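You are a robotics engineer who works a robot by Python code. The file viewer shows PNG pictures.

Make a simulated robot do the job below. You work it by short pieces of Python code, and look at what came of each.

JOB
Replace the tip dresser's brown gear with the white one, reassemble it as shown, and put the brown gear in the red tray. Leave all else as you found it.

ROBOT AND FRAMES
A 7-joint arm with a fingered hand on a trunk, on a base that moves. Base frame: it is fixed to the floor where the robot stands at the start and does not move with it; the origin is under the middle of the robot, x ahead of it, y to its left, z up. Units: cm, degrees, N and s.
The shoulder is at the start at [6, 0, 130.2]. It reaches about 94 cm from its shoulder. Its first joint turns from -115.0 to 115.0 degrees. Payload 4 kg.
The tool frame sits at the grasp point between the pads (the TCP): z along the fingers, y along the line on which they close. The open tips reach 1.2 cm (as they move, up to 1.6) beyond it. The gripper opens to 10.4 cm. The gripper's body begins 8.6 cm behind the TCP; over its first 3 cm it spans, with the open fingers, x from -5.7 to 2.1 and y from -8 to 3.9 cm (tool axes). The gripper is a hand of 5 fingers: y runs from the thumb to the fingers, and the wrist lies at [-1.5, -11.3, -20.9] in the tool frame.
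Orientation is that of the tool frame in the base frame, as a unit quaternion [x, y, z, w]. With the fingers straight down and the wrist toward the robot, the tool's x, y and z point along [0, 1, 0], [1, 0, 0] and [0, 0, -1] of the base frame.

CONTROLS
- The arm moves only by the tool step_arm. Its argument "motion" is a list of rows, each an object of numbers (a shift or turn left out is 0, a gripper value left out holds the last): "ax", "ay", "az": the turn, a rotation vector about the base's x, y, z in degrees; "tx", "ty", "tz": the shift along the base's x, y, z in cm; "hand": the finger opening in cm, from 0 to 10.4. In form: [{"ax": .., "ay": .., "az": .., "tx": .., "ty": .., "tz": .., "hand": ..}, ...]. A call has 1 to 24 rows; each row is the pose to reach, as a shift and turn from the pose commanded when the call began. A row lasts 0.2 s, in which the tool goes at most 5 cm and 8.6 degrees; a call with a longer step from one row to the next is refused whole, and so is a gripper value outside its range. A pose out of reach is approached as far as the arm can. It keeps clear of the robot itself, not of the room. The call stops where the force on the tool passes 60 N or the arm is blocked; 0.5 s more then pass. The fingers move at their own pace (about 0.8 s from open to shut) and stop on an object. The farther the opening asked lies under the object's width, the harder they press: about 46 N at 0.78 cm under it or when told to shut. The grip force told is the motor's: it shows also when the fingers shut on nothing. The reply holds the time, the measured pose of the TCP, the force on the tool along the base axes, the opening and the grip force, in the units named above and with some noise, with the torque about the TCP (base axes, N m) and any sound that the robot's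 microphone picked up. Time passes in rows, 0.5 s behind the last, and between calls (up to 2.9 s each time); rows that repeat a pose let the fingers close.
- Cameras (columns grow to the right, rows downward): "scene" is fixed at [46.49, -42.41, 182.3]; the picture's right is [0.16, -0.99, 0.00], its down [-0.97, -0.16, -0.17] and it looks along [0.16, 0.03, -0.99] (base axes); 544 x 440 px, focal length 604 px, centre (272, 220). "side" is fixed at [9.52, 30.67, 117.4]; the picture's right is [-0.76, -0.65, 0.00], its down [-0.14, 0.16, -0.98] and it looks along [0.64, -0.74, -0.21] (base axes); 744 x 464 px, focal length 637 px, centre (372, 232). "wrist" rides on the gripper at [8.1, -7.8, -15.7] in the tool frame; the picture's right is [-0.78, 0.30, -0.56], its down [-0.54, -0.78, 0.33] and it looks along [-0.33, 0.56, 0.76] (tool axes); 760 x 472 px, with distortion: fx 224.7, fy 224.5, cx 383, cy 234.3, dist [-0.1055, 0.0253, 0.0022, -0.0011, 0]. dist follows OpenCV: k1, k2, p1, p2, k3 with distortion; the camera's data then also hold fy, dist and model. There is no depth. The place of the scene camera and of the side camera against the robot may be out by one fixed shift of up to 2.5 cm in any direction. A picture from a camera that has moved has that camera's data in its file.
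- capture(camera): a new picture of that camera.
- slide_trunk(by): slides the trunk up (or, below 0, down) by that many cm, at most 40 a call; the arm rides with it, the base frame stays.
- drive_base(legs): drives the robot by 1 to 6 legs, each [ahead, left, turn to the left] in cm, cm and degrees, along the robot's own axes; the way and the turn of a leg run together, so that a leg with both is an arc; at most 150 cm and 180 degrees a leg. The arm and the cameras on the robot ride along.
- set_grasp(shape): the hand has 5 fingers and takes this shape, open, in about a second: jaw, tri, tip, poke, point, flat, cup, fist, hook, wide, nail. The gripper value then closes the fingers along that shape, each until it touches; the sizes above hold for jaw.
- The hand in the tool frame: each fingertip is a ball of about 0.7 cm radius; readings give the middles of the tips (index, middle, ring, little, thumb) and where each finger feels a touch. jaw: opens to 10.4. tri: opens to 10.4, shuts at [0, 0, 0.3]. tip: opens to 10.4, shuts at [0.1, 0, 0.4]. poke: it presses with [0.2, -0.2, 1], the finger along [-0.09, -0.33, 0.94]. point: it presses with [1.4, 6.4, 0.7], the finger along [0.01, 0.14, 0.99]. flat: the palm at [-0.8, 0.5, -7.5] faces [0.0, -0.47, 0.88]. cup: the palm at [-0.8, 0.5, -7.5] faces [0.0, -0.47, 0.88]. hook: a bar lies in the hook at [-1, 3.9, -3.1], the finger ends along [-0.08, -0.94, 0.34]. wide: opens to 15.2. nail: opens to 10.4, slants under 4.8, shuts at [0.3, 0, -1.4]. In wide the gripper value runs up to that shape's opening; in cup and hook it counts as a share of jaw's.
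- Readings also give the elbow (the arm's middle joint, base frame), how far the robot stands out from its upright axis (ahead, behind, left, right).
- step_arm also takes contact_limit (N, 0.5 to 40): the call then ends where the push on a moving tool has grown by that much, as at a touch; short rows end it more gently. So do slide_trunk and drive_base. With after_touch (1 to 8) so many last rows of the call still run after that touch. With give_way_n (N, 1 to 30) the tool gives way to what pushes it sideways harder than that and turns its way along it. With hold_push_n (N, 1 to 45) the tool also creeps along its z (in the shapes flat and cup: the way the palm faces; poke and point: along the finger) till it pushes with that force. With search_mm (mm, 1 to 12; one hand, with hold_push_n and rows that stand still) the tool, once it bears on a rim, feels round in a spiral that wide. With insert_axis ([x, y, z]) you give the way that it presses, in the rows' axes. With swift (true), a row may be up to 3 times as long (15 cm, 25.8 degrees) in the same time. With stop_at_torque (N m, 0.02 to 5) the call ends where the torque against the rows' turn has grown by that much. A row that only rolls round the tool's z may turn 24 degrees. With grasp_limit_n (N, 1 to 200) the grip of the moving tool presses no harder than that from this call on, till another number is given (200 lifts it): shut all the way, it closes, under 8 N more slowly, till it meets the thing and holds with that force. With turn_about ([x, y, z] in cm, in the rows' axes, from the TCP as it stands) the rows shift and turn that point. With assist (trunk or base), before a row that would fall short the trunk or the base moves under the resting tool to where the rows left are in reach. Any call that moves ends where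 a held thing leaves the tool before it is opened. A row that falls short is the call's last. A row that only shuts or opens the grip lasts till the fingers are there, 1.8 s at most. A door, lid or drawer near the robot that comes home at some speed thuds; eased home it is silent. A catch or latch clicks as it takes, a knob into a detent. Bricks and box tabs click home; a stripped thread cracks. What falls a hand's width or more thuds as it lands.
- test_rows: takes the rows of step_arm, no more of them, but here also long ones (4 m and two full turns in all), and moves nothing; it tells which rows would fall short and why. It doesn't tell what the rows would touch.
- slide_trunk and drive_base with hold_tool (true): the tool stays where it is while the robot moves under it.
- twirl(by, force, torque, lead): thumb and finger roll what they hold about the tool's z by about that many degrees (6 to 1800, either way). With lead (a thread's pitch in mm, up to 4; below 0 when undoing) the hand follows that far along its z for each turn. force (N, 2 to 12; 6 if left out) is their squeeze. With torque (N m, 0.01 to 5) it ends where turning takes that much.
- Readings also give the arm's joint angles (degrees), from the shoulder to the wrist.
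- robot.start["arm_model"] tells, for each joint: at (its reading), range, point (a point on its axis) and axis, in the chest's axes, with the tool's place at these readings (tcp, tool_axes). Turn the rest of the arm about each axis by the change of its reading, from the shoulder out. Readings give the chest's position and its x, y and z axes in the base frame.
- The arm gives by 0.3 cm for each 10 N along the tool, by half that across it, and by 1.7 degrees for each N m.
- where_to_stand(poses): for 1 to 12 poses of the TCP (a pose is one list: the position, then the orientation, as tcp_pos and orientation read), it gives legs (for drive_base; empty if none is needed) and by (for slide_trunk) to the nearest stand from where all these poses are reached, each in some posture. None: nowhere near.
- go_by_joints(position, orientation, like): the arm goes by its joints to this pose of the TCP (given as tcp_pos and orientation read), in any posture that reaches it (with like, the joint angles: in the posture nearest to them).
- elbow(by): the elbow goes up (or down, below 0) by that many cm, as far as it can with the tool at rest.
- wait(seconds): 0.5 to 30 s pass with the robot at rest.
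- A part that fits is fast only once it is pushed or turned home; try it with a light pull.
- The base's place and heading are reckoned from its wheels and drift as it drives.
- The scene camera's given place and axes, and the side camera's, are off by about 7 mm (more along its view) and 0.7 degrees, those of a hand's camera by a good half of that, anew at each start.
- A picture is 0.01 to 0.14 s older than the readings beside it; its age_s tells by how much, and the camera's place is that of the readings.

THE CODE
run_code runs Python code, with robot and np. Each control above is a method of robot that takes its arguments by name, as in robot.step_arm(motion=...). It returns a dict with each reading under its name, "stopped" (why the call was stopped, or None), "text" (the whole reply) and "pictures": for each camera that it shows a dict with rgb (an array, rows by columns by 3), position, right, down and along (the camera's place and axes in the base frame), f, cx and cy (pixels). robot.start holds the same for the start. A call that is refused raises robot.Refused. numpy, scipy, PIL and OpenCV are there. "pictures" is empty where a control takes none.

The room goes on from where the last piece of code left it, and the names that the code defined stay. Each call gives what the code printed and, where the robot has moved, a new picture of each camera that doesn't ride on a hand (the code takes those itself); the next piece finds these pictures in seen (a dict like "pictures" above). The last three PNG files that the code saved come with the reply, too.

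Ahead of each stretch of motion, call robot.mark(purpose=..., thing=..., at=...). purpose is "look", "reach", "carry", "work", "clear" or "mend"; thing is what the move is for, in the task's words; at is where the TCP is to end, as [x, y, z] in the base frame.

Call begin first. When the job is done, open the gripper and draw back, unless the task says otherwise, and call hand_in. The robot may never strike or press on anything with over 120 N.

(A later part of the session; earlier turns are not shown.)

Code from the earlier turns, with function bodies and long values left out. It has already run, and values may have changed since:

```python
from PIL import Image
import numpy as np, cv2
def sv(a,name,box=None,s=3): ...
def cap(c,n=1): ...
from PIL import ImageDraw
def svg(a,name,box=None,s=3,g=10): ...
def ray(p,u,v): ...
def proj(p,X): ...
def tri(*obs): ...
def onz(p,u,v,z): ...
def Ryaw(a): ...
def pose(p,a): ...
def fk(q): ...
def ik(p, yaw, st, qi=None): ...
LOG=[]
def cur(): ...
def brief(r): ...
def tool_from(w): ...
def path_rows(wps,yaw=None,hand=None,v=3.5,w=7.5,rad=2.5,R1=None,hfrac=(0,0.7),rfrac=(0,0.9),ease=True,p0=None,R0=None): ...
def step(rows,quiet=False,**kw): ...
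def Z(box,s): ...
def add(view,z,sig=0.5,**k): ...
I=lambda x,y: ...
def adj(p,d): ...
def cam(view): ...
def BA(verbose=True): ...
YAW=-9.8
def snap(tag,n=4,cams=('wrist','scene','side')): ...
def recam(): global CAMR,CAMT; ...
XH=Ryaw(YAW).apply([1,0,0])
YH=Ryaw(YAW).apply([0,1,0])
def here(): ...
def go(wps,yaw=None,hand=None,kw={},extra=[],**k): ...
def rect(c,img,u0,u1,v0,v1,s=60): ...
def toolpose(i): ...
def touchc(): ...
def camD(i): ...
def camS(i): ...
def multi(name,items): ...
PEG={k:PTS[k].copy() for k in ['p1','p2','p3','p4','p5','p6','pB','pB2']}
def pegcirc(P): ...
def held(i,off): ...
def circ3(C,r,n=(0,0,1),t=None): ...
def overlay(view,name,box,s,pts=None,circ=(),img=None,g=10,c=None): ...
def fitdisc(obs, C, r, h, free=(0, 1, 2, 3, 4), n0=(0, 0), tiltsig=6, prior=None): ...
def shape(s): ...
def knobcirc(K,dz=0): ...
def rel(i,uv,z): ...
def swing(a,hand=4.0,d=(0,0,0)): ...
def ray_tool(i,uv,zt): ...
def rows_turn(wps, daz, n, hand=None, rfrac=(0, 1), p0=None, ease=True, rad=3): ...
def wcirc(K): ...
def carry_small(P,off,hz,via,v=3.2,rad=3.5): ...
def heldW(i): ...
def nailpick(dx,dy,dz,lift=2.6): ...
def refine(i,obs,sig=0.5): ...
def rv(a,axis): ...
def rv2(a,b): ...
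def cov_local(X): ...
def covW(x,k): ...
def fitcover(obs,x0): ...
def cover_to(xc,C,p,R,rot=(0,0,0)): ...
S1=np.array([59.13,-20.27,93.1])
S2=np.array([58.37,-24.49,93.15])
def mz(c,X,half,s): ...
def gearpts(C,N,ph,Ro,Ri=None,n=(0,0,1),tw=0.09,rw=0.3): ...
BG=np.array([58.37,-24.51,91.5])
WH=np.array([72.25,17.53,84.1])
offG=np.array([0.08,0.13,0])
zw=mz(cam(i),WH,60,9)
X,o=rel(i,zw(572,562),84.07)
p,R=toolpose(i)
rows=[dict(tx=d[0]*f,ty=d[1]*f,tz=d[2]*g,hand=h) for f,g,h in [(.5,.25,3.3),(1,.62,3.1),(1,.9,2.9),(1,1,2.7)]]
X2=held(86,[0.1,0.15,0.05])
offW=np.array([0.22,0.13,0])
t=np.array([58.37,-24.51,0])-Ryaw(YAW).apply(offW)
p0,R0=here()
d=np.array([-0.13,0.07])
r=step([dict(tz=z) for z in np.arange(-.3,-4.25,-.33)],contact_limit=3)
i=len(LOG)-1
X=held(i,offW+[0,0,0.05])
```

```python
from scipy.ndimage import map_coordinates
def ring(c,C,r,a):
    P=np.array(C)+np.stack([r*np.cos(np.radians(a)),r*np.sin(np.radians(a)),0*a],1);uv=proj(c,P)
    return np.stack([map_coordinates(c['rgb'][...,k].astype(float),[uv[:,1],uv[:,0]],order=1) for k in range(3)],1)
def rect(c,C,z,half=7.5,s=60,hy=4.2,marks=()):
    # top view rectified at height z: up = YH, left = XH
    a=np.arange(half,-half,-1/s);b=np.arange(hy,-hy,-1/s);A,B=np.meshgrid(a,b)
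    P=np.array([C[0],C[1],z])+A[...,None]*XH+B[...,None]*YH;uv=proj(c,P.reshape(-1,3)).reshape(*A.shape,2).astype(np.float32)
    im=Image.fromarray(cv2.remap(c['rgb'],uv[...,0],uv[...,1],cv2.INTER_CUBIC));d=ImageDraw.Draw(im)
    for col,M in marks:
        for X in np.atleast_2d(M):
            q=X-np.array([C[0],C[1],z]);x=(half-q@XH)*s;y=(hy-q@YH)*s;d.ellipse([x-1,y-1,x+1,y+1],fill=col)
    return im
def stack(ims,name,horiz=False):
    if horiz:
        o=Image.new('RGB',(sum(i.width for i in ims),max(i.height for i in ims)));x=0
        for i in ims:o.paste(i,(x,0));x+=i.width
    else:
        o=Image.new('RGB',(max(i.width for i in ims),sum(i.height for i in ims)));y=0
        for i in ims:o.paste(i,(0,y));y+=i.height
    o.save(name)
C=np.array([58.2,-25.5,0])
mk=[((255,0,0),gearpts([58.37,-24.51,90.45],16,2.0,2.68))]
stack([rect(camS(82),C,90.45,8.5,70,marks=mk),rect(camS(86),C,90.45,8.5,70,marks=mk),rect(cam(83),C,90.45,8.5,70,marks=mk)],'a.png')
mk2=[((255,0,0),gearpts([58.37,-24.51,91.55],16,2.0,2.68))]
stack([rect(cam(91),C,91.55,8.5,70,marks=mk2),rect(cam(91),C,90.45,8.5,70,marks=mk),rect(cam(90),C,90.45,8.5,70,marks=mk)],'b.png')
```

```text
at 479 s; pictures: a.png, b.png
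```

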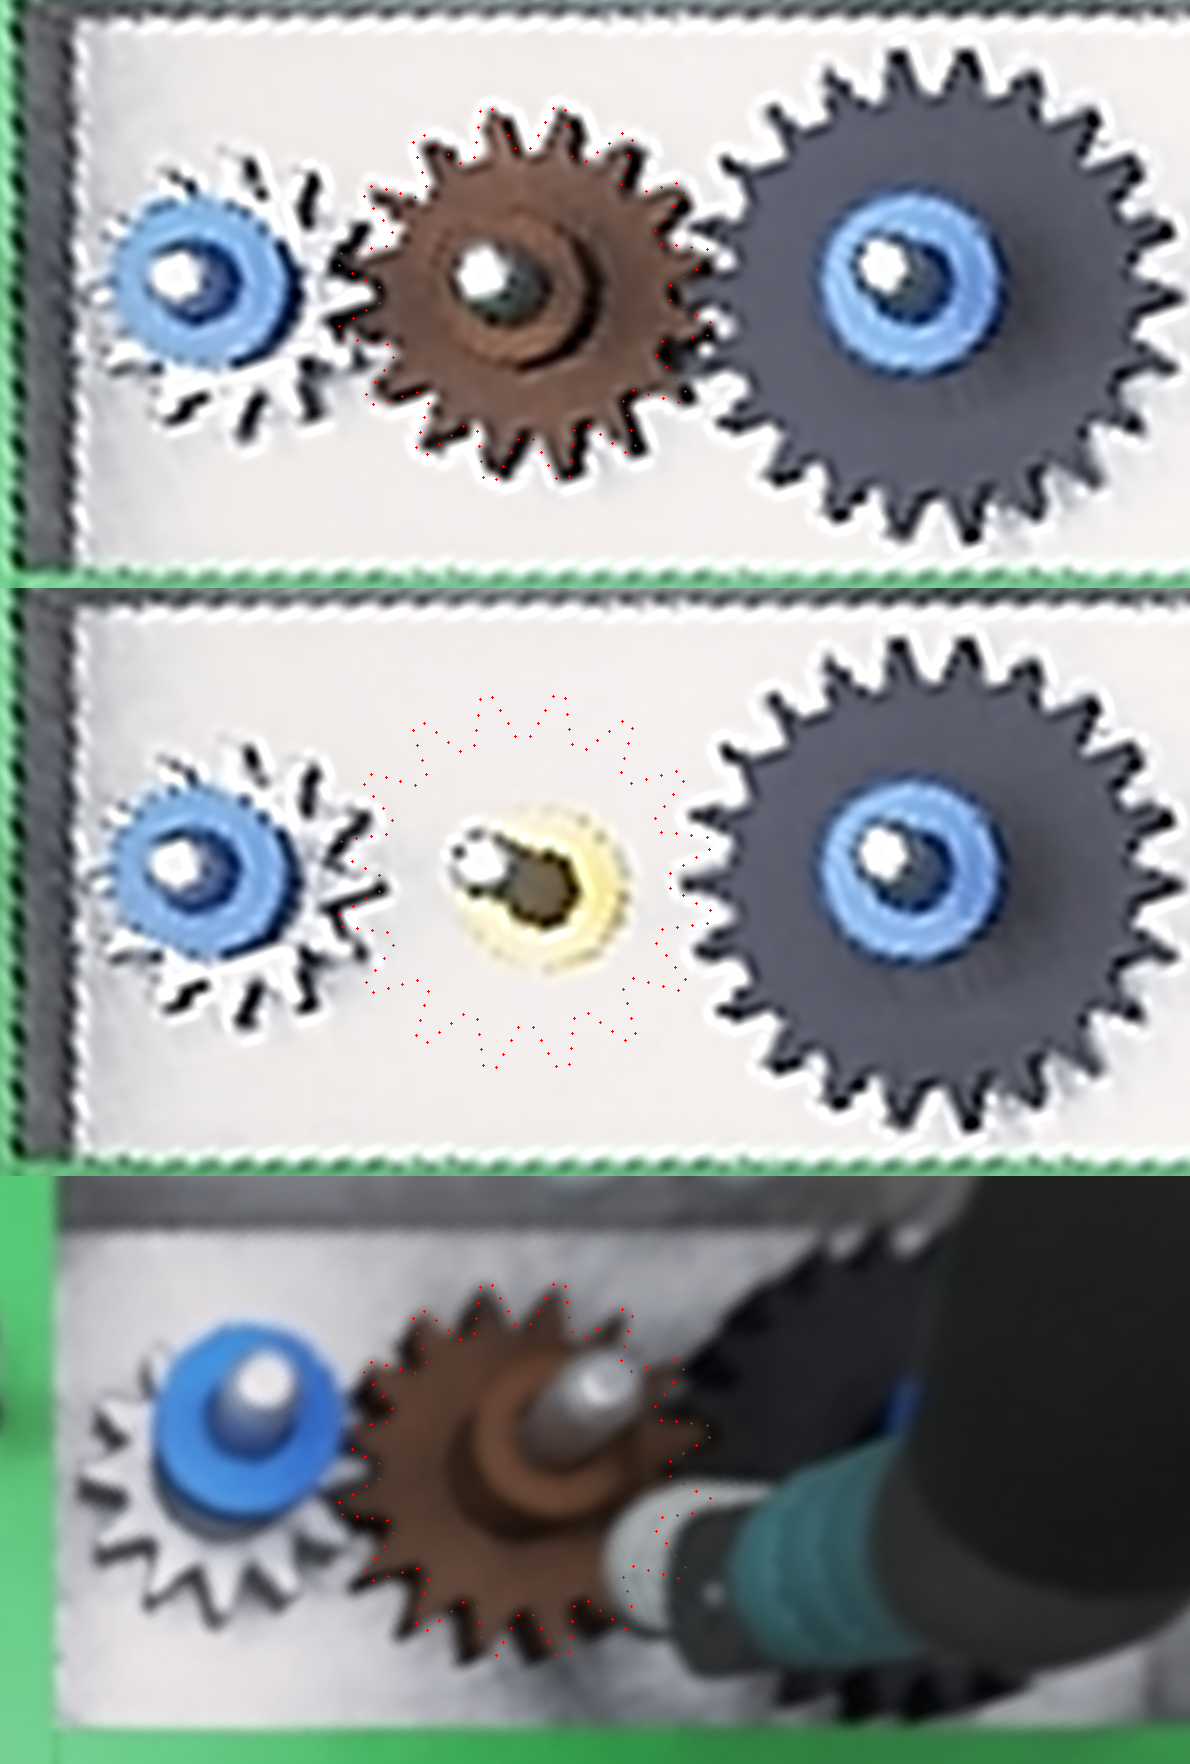

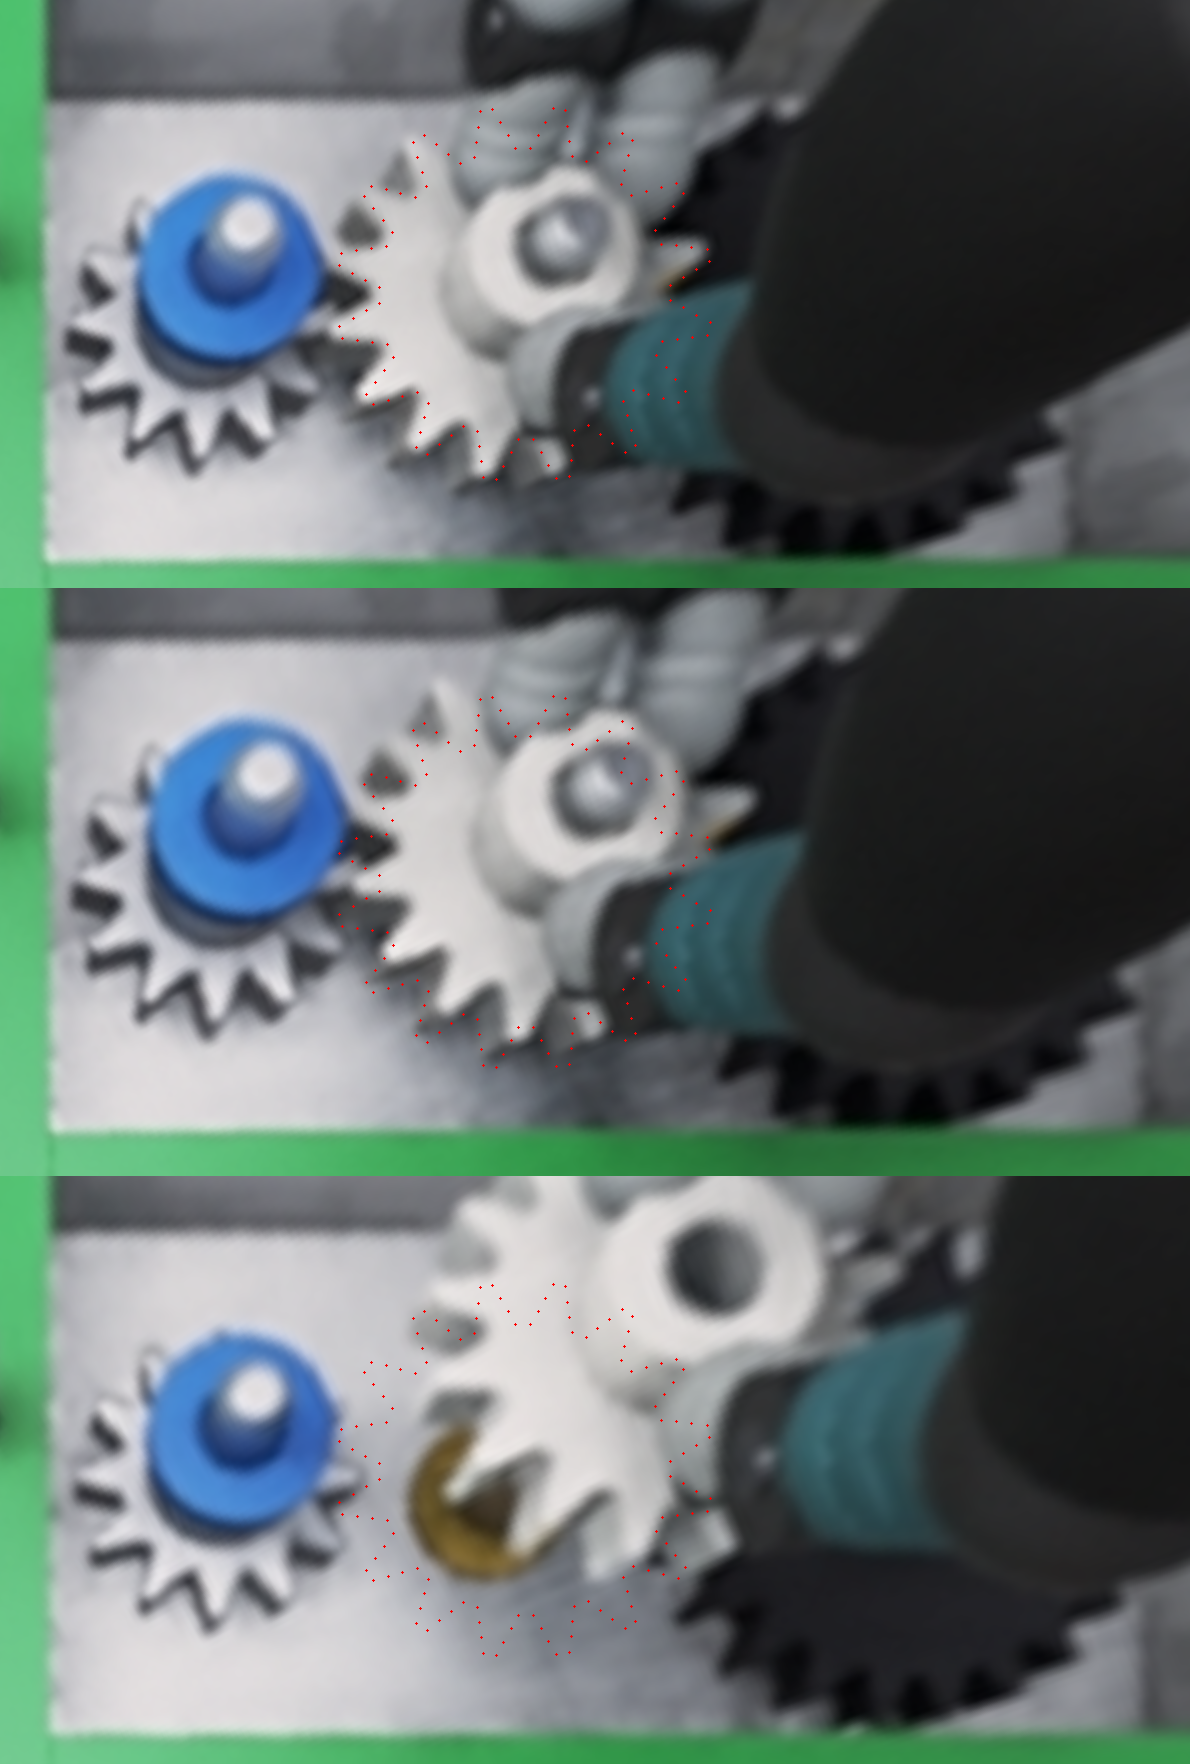

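```python
robot.mark(purpose='work',thing='white gear into mesh',at=[58.2,-24.62,91.55])
ta=[float(v) for v in Ryaw(YAW).apply([0.2,0.13,0])]
r=step([dict(az=a) for a in (0,1,2,3,2,1,0,-1,-2,-3,-2,-1,0,0)],hold_push_n=2.5,turn_about=ta)
snap('white mesh')
i=len(LOG)-1
stack([rect(cam(i),C,90.45,8.5,70,marks=mk)],'b.png')
multi('a.png',[(camD(i),BG,40,12,{'s2':S2},[(BG,1.05)])])
```

```text
t 481.8 p [58.17, -24.67, 92.12] rot [ 0.1 -0.4 -9.8] F [3.3, -0.3, 0.7] T [-0.01, -0.03, 0.0] open 1.69 grip 8.2 stop None
   | touch: [[0.81, 1.06, 0.41], [-0.57, 0.9, 0.43], -, -, [0.23, -0.83, 0.25]]
   | joints allow a turn about the tool's z of: [350.0, -320.0]
   tips [0.91, 1.66, 0.34] [-0.08, -1.47, 0.13] q [23.1, 60.5, -4.1, 125.3, -17.6, -44.0, 2.9]
snap 92 white mesh [ 58.19 -24.77  92.12] [ 0.03 -0.37 -9.96]
at 482 s; pictures: scene, side, b.png, a.png
```

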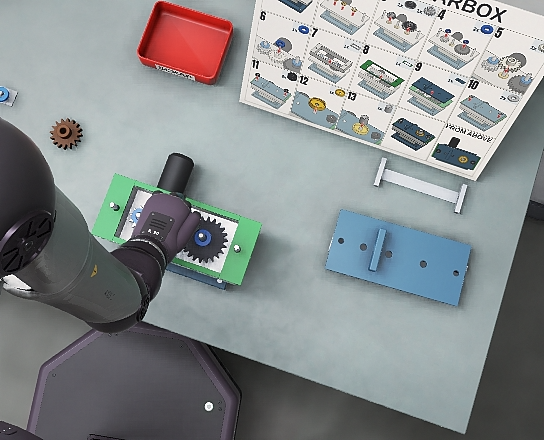

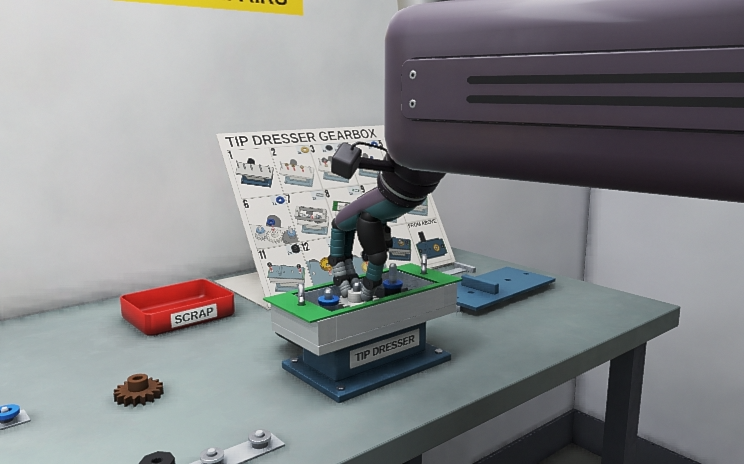

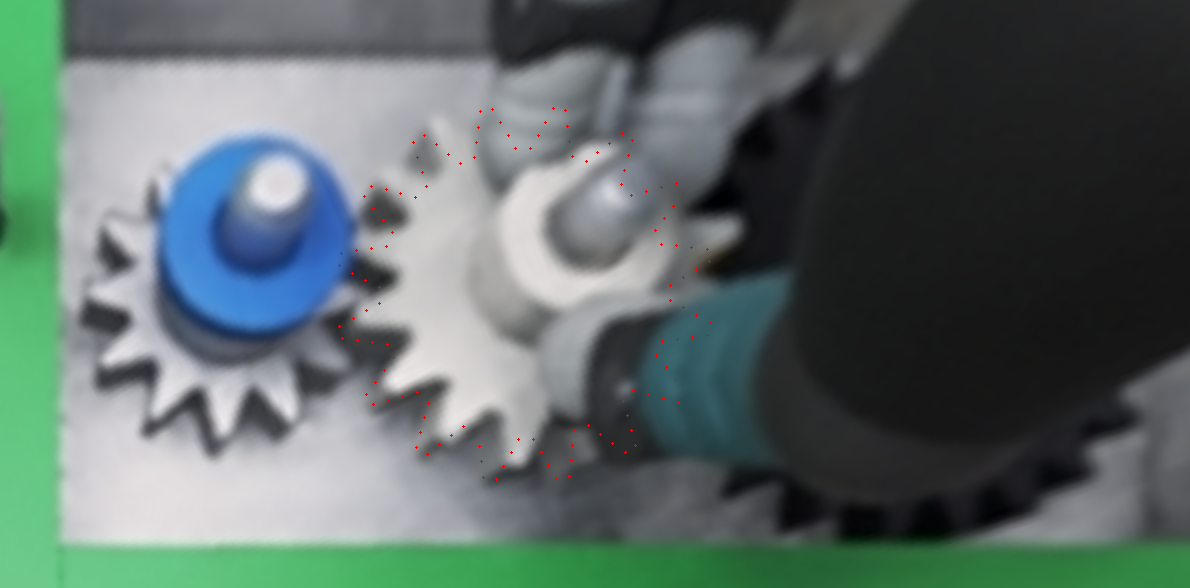

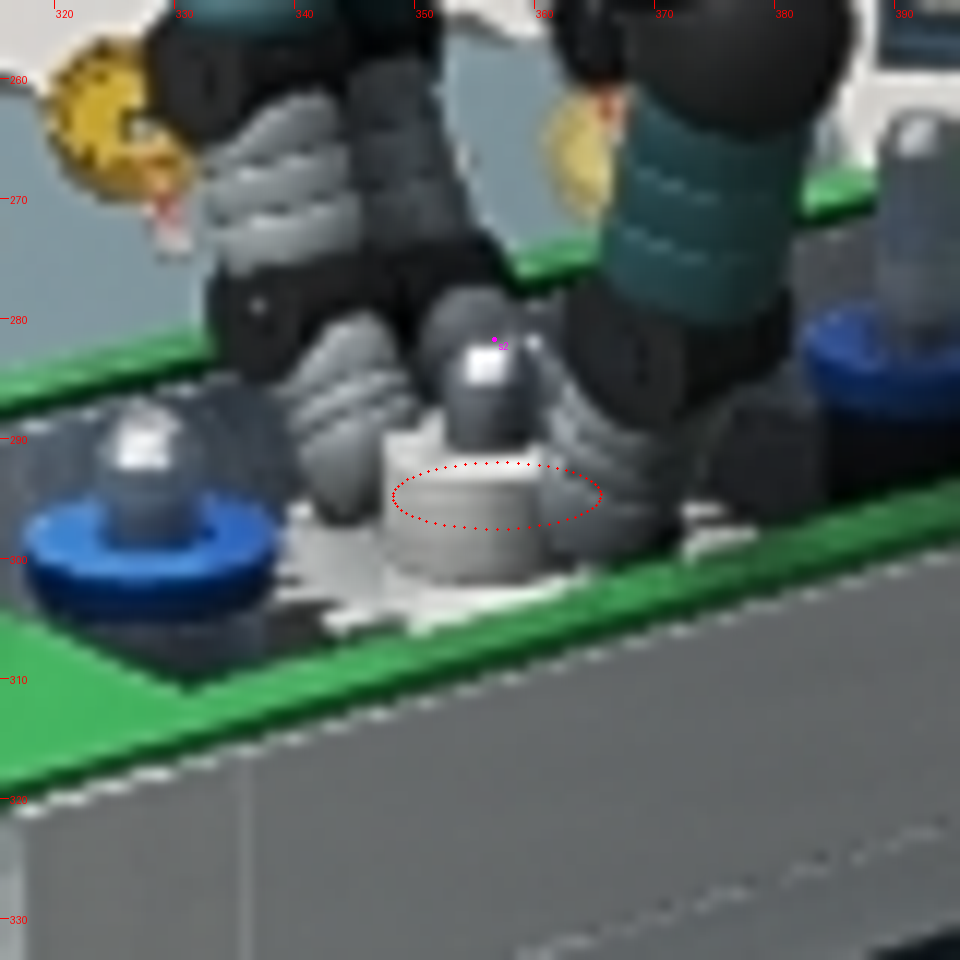

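```python
r=step([dict(tx=0.08,tz=z) for z in (-.1,-.25,-.4,-.55,-.7,-.8)],contact_limit=5)
r=step([{}]*4,hold_push_n=3)
snap('white seated')
i=len(LOG)-1
stack([rect(cam(i),C,90.45,8.5,70,marks=mk)],'b.png')
multi('a.png',[(camD(i),BG,40,12,{'s2':S2},[(BG,1.05)]),(camD(84),BG,40,12,{'s2':S2},[(BG,1.05)])])
```

```text
t 483.3 p [58.12, -24.7, 91.38] rot [ 0.1 -0.4 -9.8] F [0.6, -1.7, 3.1] T [-0.01, -0.04, 0.0] open 1.72 grip 7.8 stop None
   | touch: [[0.75, 1.15, 0.36], [-0.62, 0.84, 0.28], -, -, [0.01, -0.9, 0.16]]
   | joints allow a turn about the tool's z of: [350.0, -320.0]
   tips [0.74, 1.52, 0.36] [-0.08, -1.47, 0.13] q [23.0, 61.8, -4.0, 124.5, -17.3, -44.5, 2.7]
t 484.3 p [58.13, -24.69, 91.39] rot [ 0.1 -0.4 -9.8] F [0.7, -1.9, 1.8] T [0.01, -0.04, -0.02] open 1.75 grip 7.8 stop None
   | mean force: [0.54, -1.35, 3.36]
   | touch: [[0.69, 1.08, 0.44], [-0.5, 0.81, 0.27], -, -, [0.09, -0.9, 0.23]]
   | joints allow a turn about the tool's z of: [350.0, -320.0]
   tips [0.74, 1.52, 0.36] [-0.08, -1.47, 0.13] q [22.9, 61.8, -4.0, 124.5, -17.2, -44.4, 2.7]
snap 93 white seated [ 58.19 -24.56  91.55] [ 0.07 -0.38 -9.87]
at 484 s; pictures: scene, side, b.png, a.png
```

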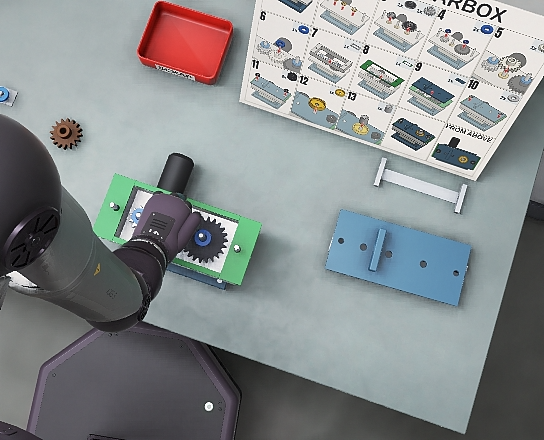

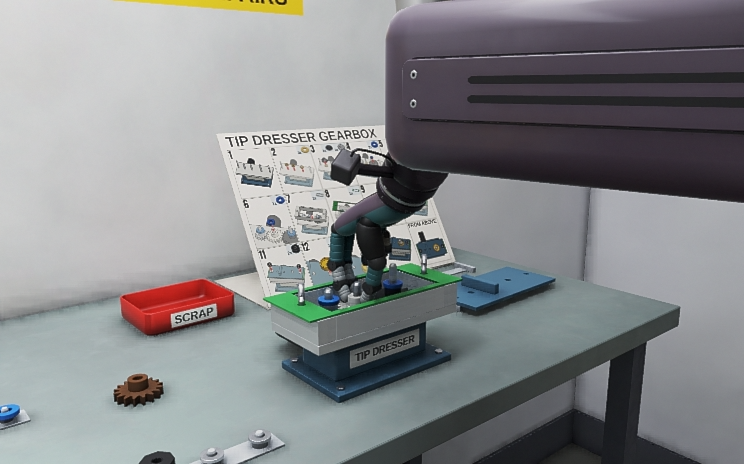

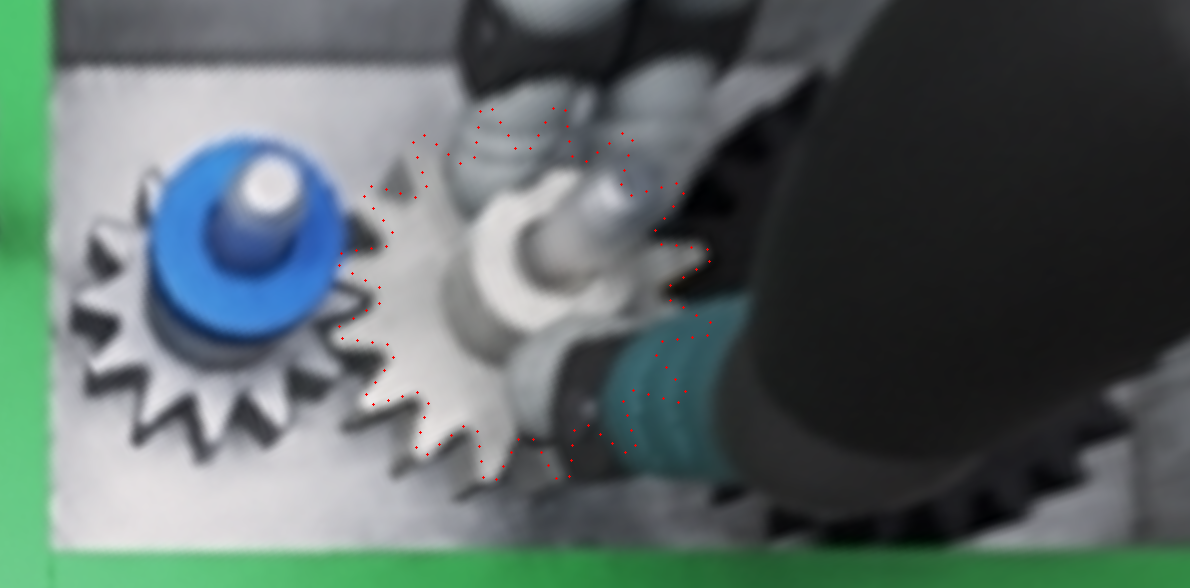

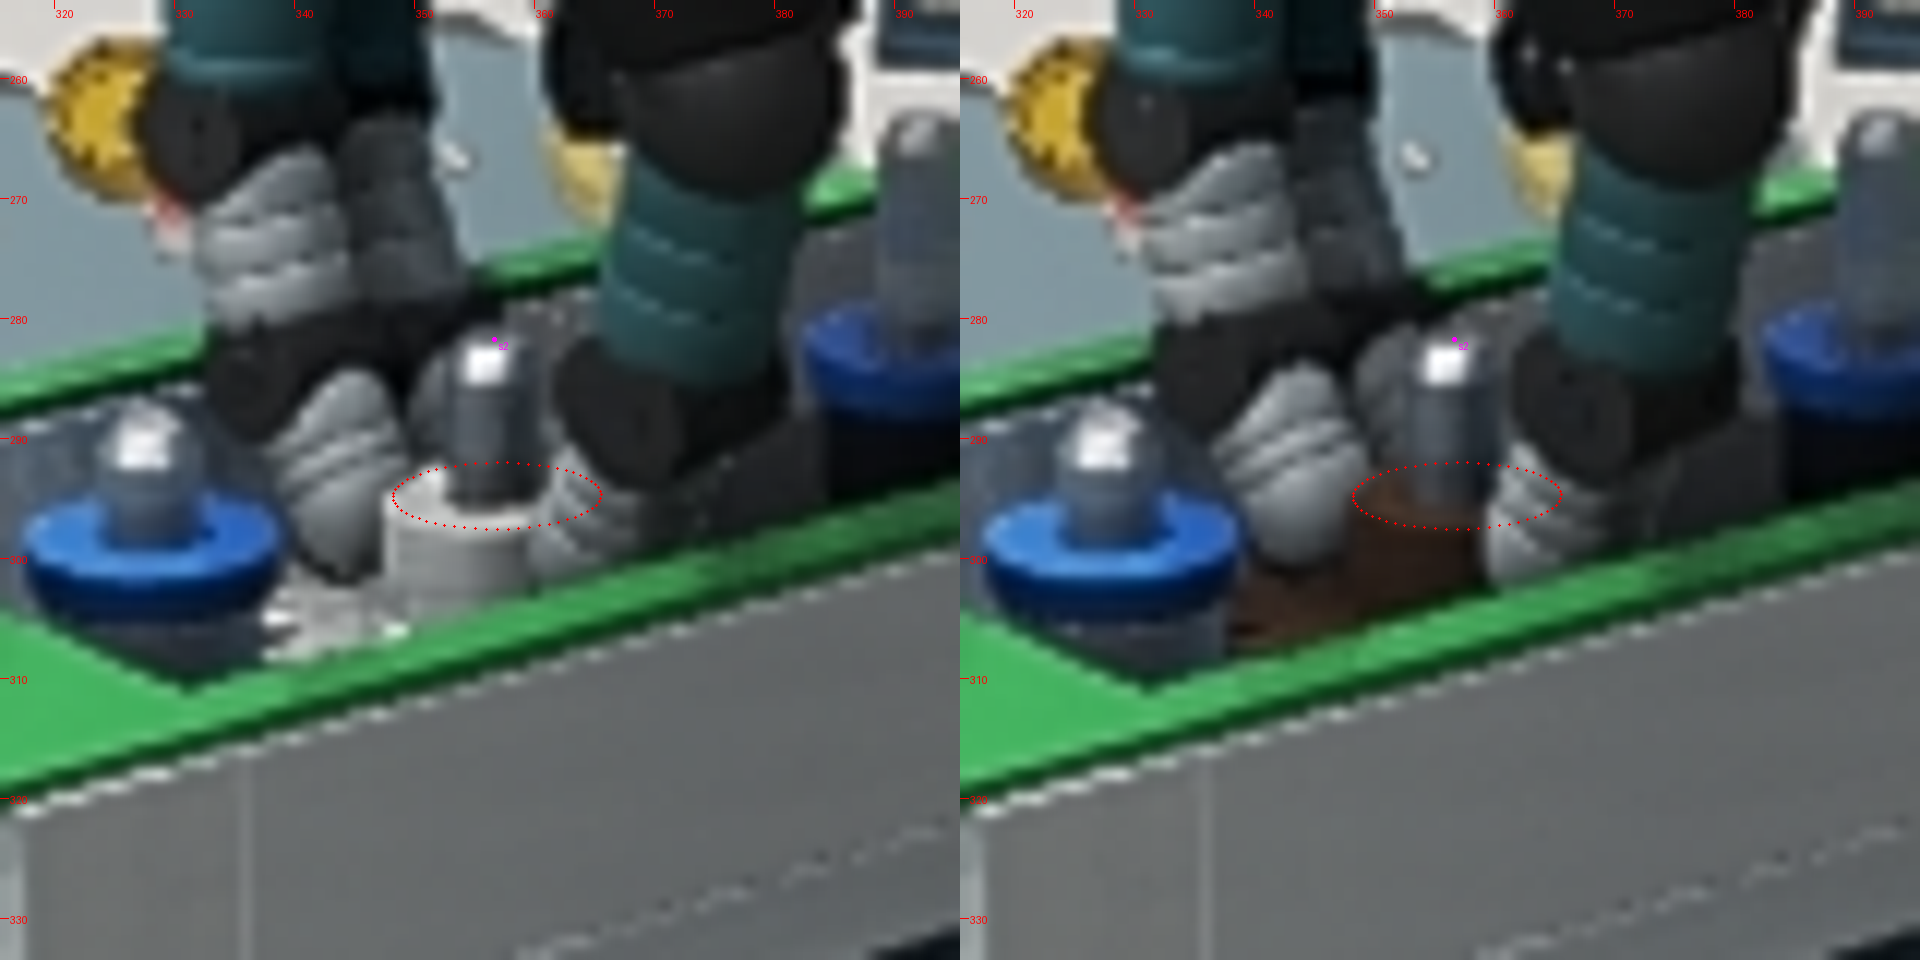

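```python
robot.mark(purpose='clear',thing='white gear',at=[58.2,-24.6,95])
step([dict(hand=2.2,tz=0.1),dict(hand=2.8,tz=0.15),dict(hand=3.1,tz=0.8)],quiet=True)
SPp=np.array([77.38,9.15,83.34]);offS0=np.array([0.08,0.12,0])
tS=SPp-Ryaw(YAW).apply(offS0);tS[2]=83.48
robot.mark(purpose='reach',thing='blue spacer on its peg',at=[float(v) for v in tS])
p0,R0=here()
r=go([p0+[0,0,5.5],[66,-12,97.5],tS+[-1,-2,7],tS+[0,0,2.5]],YAW,3.6,rad=4,v=3.8)
snap('over spacer on peg')
i=len(LOG)-1
multi('a.png',[(cam(i),SPp,55,9,{'pB':PEG['pB']},[(SPp,1.25),(PEG['pB'],.4)])])
stack([rect(camS(i),C,90.45,8.5,70,marks=mk)],'b.png')
```

```text
t 490.5 p [77.32, 9.03, 85.92] rot [-0.1  0.2 -9.8] F [0.2, -0.3, -0.1] T [-0.01, -0.01, 0.0] open 3.53 grip 0.1 stop None
   | joints allow a turn about the tool's z of: [0.0, -150.0]
   tips [0.9, 2.56, 0.42] [-0.01, -2.42, 0.25] q [-44.8, 80.5, -26.8, 80.0, 56.5, -3.8, -1.8]
snap 94 over spacer on peg [77.29  8.9  85.86] [-0.14  0.26 -9.9 ]
at 490 s; pictures: scene, side, a.png, b.png
```

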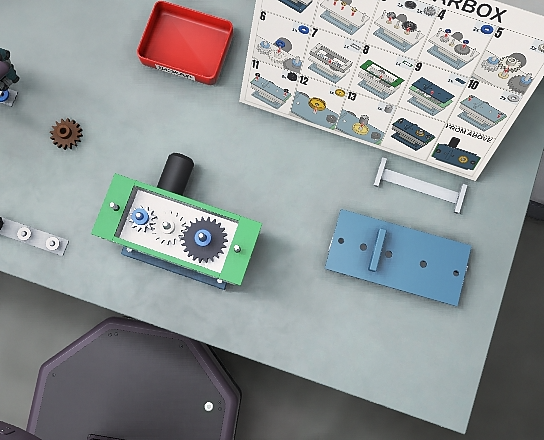

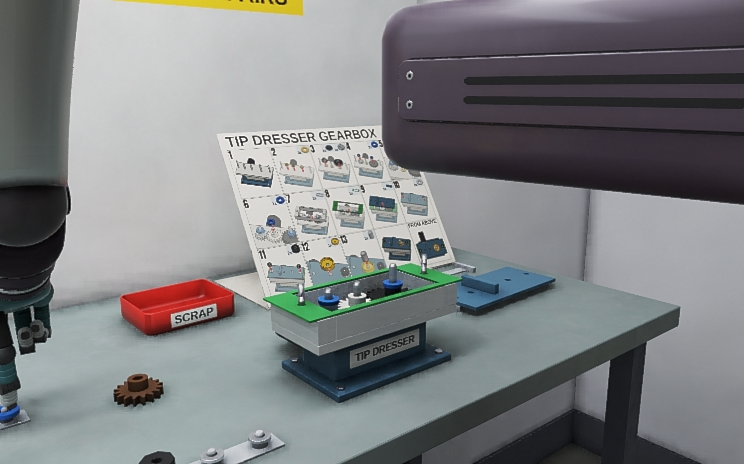

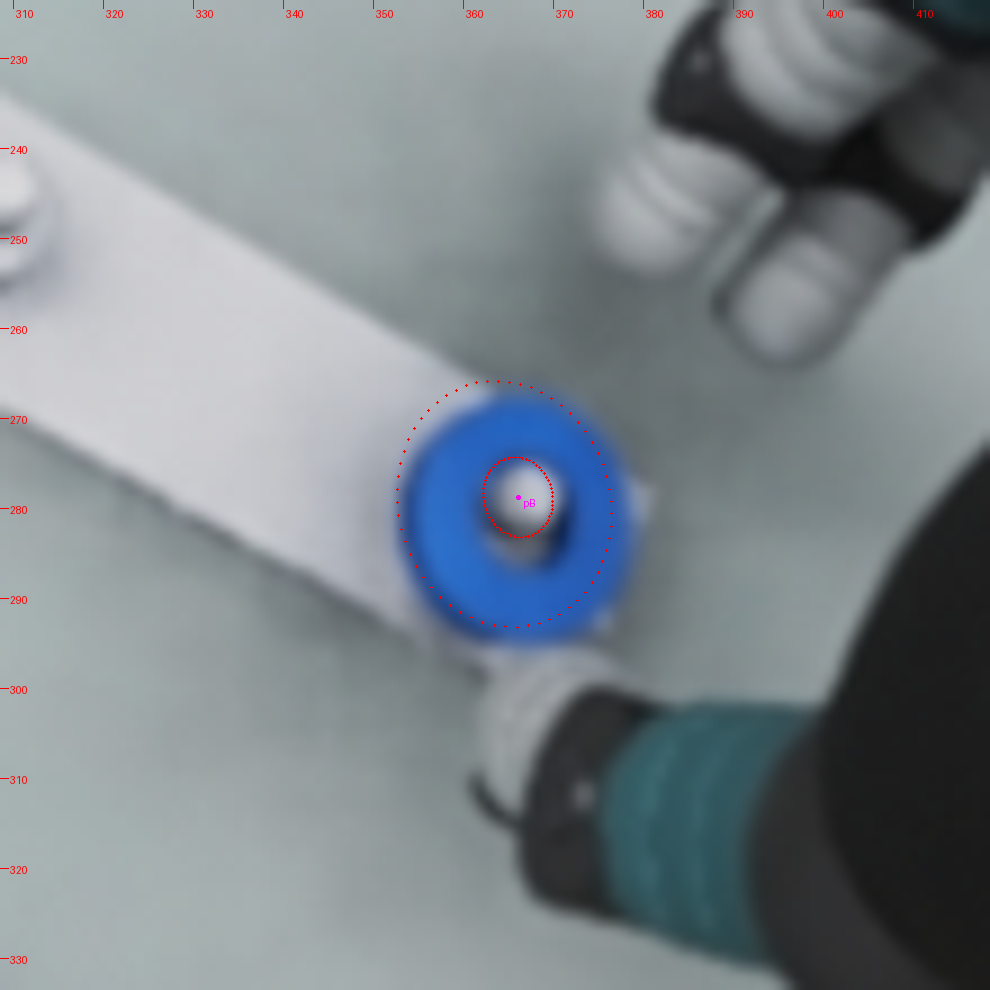

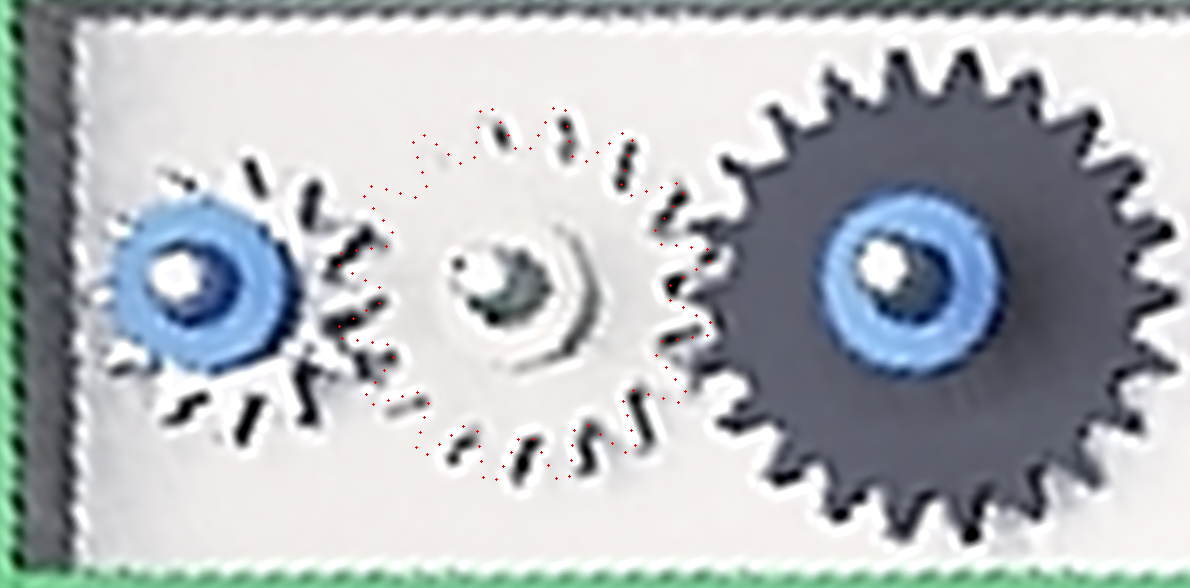

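```python
i=94;zw=mz(cam(i),SPp,55,9)
X,o=rel(i,zw(523,513),83.36);print(X,o)
p,R=toolpose(i);d=X-Ryaw(YAW).apply(offS0)-p;d[2]=83.5-(p[2]+cur()[0][2])/2;print(d)
rows=[dict(tx=d[0]*f,ty=d[1]*f,tz=d[2]*g,hand=h) for f,g,h in [(.5,.25,3.5),(1,.62,3.3),(1,.9,3.1),(1,1,2.9)]]
step(rows,quiet=True)
r=step([dict(hand=2.4),dict(hand=1.9),dict(hand=1.5),dict(hand=1.5),dict(hand=1.5)],grasp_limit_n=5)
snap('spacer grip2')
robot.mark(purpose='carry',thing='blue spacer onto the middle shaft',at=[58.25,-24.6,92.2])
if r['gripper_force']>2:
    r=step([dict(tz=z) for z in (.2,.6,1.2,1.9)])
snap('spacer up2')
i=len(LOG)-1
X=held(i,[0.12,0.14,0.2])
multi('a.png',[(cam(i),X,50,9,{'pB':PEG['pB']},[(X,1.25),(X,.55)]),(cam(80),held(80,[0.12,0.14,0.2]),50,9,{},[(held(80,[0.12,0.14,0.2]),1.25),(held(80,[0.12,0.14,0.2]),.55)])])
```

```text
[77.32  8.96 83.36] [0.08 0.03 2.5 ]
[-0.1   0.01 -2.39]
t 493.7 p [77.07, 8.99, 83.64] rot [-0.1  0.2 -9.8] F [0.7, 0.4, 0.3] T [0.02, -0.01, 0.01] open 2.07 grip 3.6 stop None
   | mean force: [0.02, 0.06, 0.13]
   | touch: [[0.78, 1.17, 0.4], [-0.68, 1.08, 0.39], -, -, [0.18, -1.1, 0.19]]
   | joints allow a turn about the tool's z of: [0.0, -140.0]
   tips [0.9, 1.63, 0.44] [-0.02, -1.64, 0.13] q [-44.2, 83.6, -26.0, 77.5, 56.7, -4.8, -1.2]
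snap 95 spacer grip2 [77.28  9.03 83.55] [-0.06  0.18 -9.81]
t 495.1 p [77.14, 9.03, 85.44] rot [-0.1  0.2 -9.8] F [0.0, -0.5, -0.2] T [-0.01, 0.0, 0.02] open 2.03 grip 3.6 stop None
   | touch: [[0.7, 1.2, 0.42], [-0.65, 1.1, 0.45], -, -, [0.19, -1.12, 0.37]]
   | joints allow a turn about the tool's z of: [0.0, -140.0]
   tips [0.9, 1.63, 0.44] [-0.02, -1.64, 0.13] q [-44.8, 81.1, -26.6, 79.6, 56.4, -4.1, -1.4]
snap 96 spacer up2 [77.24  8.97 85.34] [-0.09  0.23 -9.92]
at 495 s; pictures: scene, side, a.png
```

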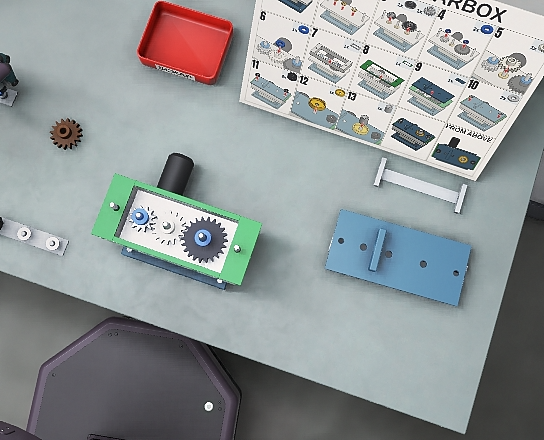

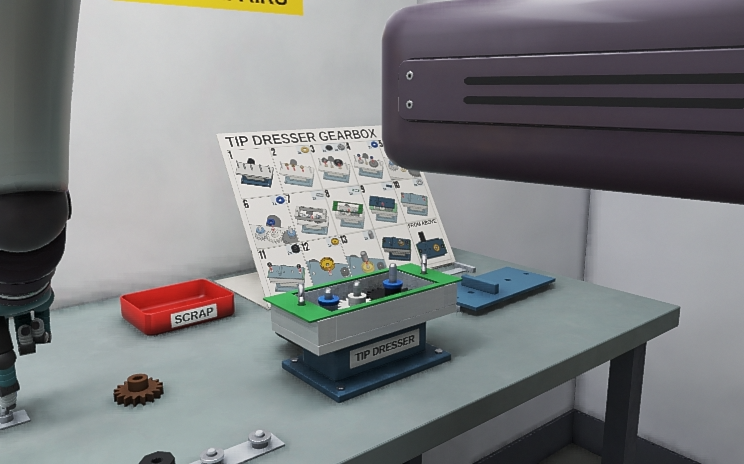

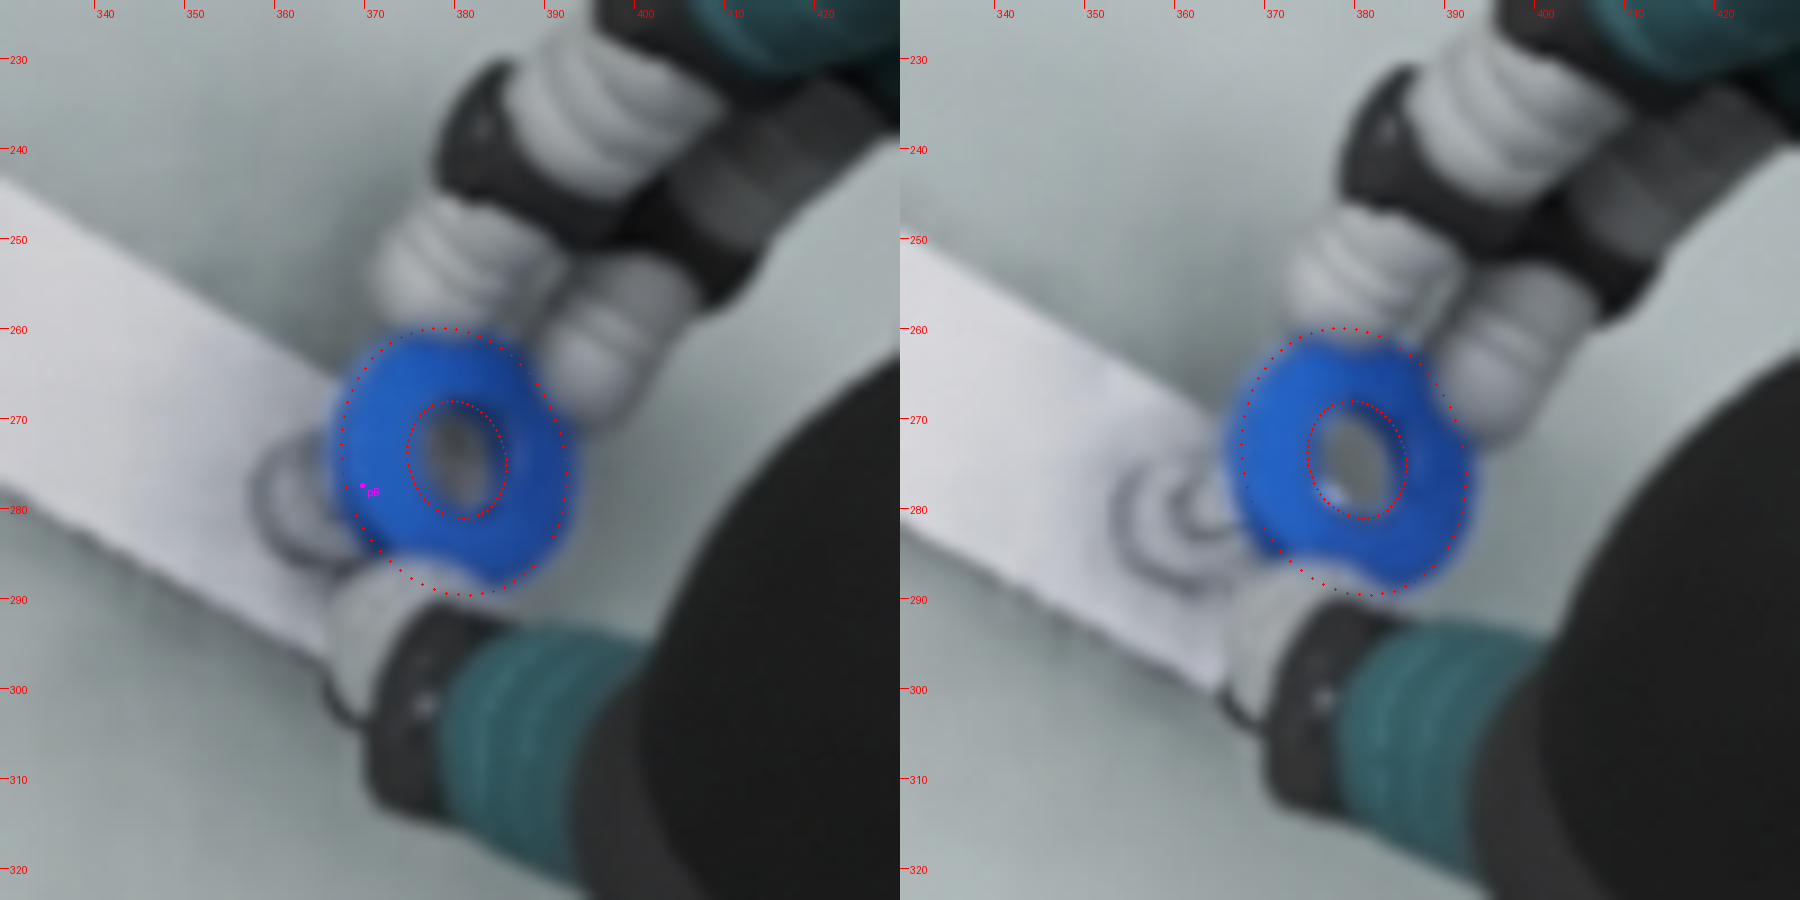

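```python
offS=np.array([0.12,0.17,0.2])
t=np.array([58.37,-24.51,0])-Ryaw(YAW).apply(offS*[1,1,0]);t[2]=94.6
p0,R0=here()
r=go([p0+[-1,-2,4.5],[66,-12,98],t+[0.5,1,3.3],t],YAW,rad=4,v=3.5)
snap('spacer over s2')
i=len(LOG)-1
X=held(i,offS);print(X)
multi('a.png',[(cam(i),X-[0,-1.5,1],60,8,{'s1':S1,'s2':S2},[(X,1.25),(X,.55),(BG,1.05),([S1[0],S1[1],92],1.25)]),(camD(i),X-[0,0,1],40,12,{'s2':S2},[(X,1.25),(X-[0,0,.5],1.25),(BG,1.05)])])
```

```text
t 499.7 p [58.25, -24.53, 94.91] rot [ 0.4  0.2 -9.8] F [1.0, -0.1, 0.2] T [0.02, -0.01, -0.02] open 2.0 grip 4.3 stop None
   | touch: [[0.77, 1.21, 0.38], [-0.61, 0.99, 0.31], -, -, [0.24, -1.1, 0.33]]
   | joints allow a turn about the tool's z of: [350.0, -320.0]
   tips [0.9, 1.63, 0.44] [-0.02, -1.64, 0.13] q [24.2, 54.9, -2.9, 127.4, -18.5, -39.6, 3.1]
snap 97 spacer over s2 [ 58.19 -24.6   94.64] [ 0.21  0.32 -9.83]
[ 58.38 -24.51  94.44]
at 500 s; pictures: scene, side, a.png
```

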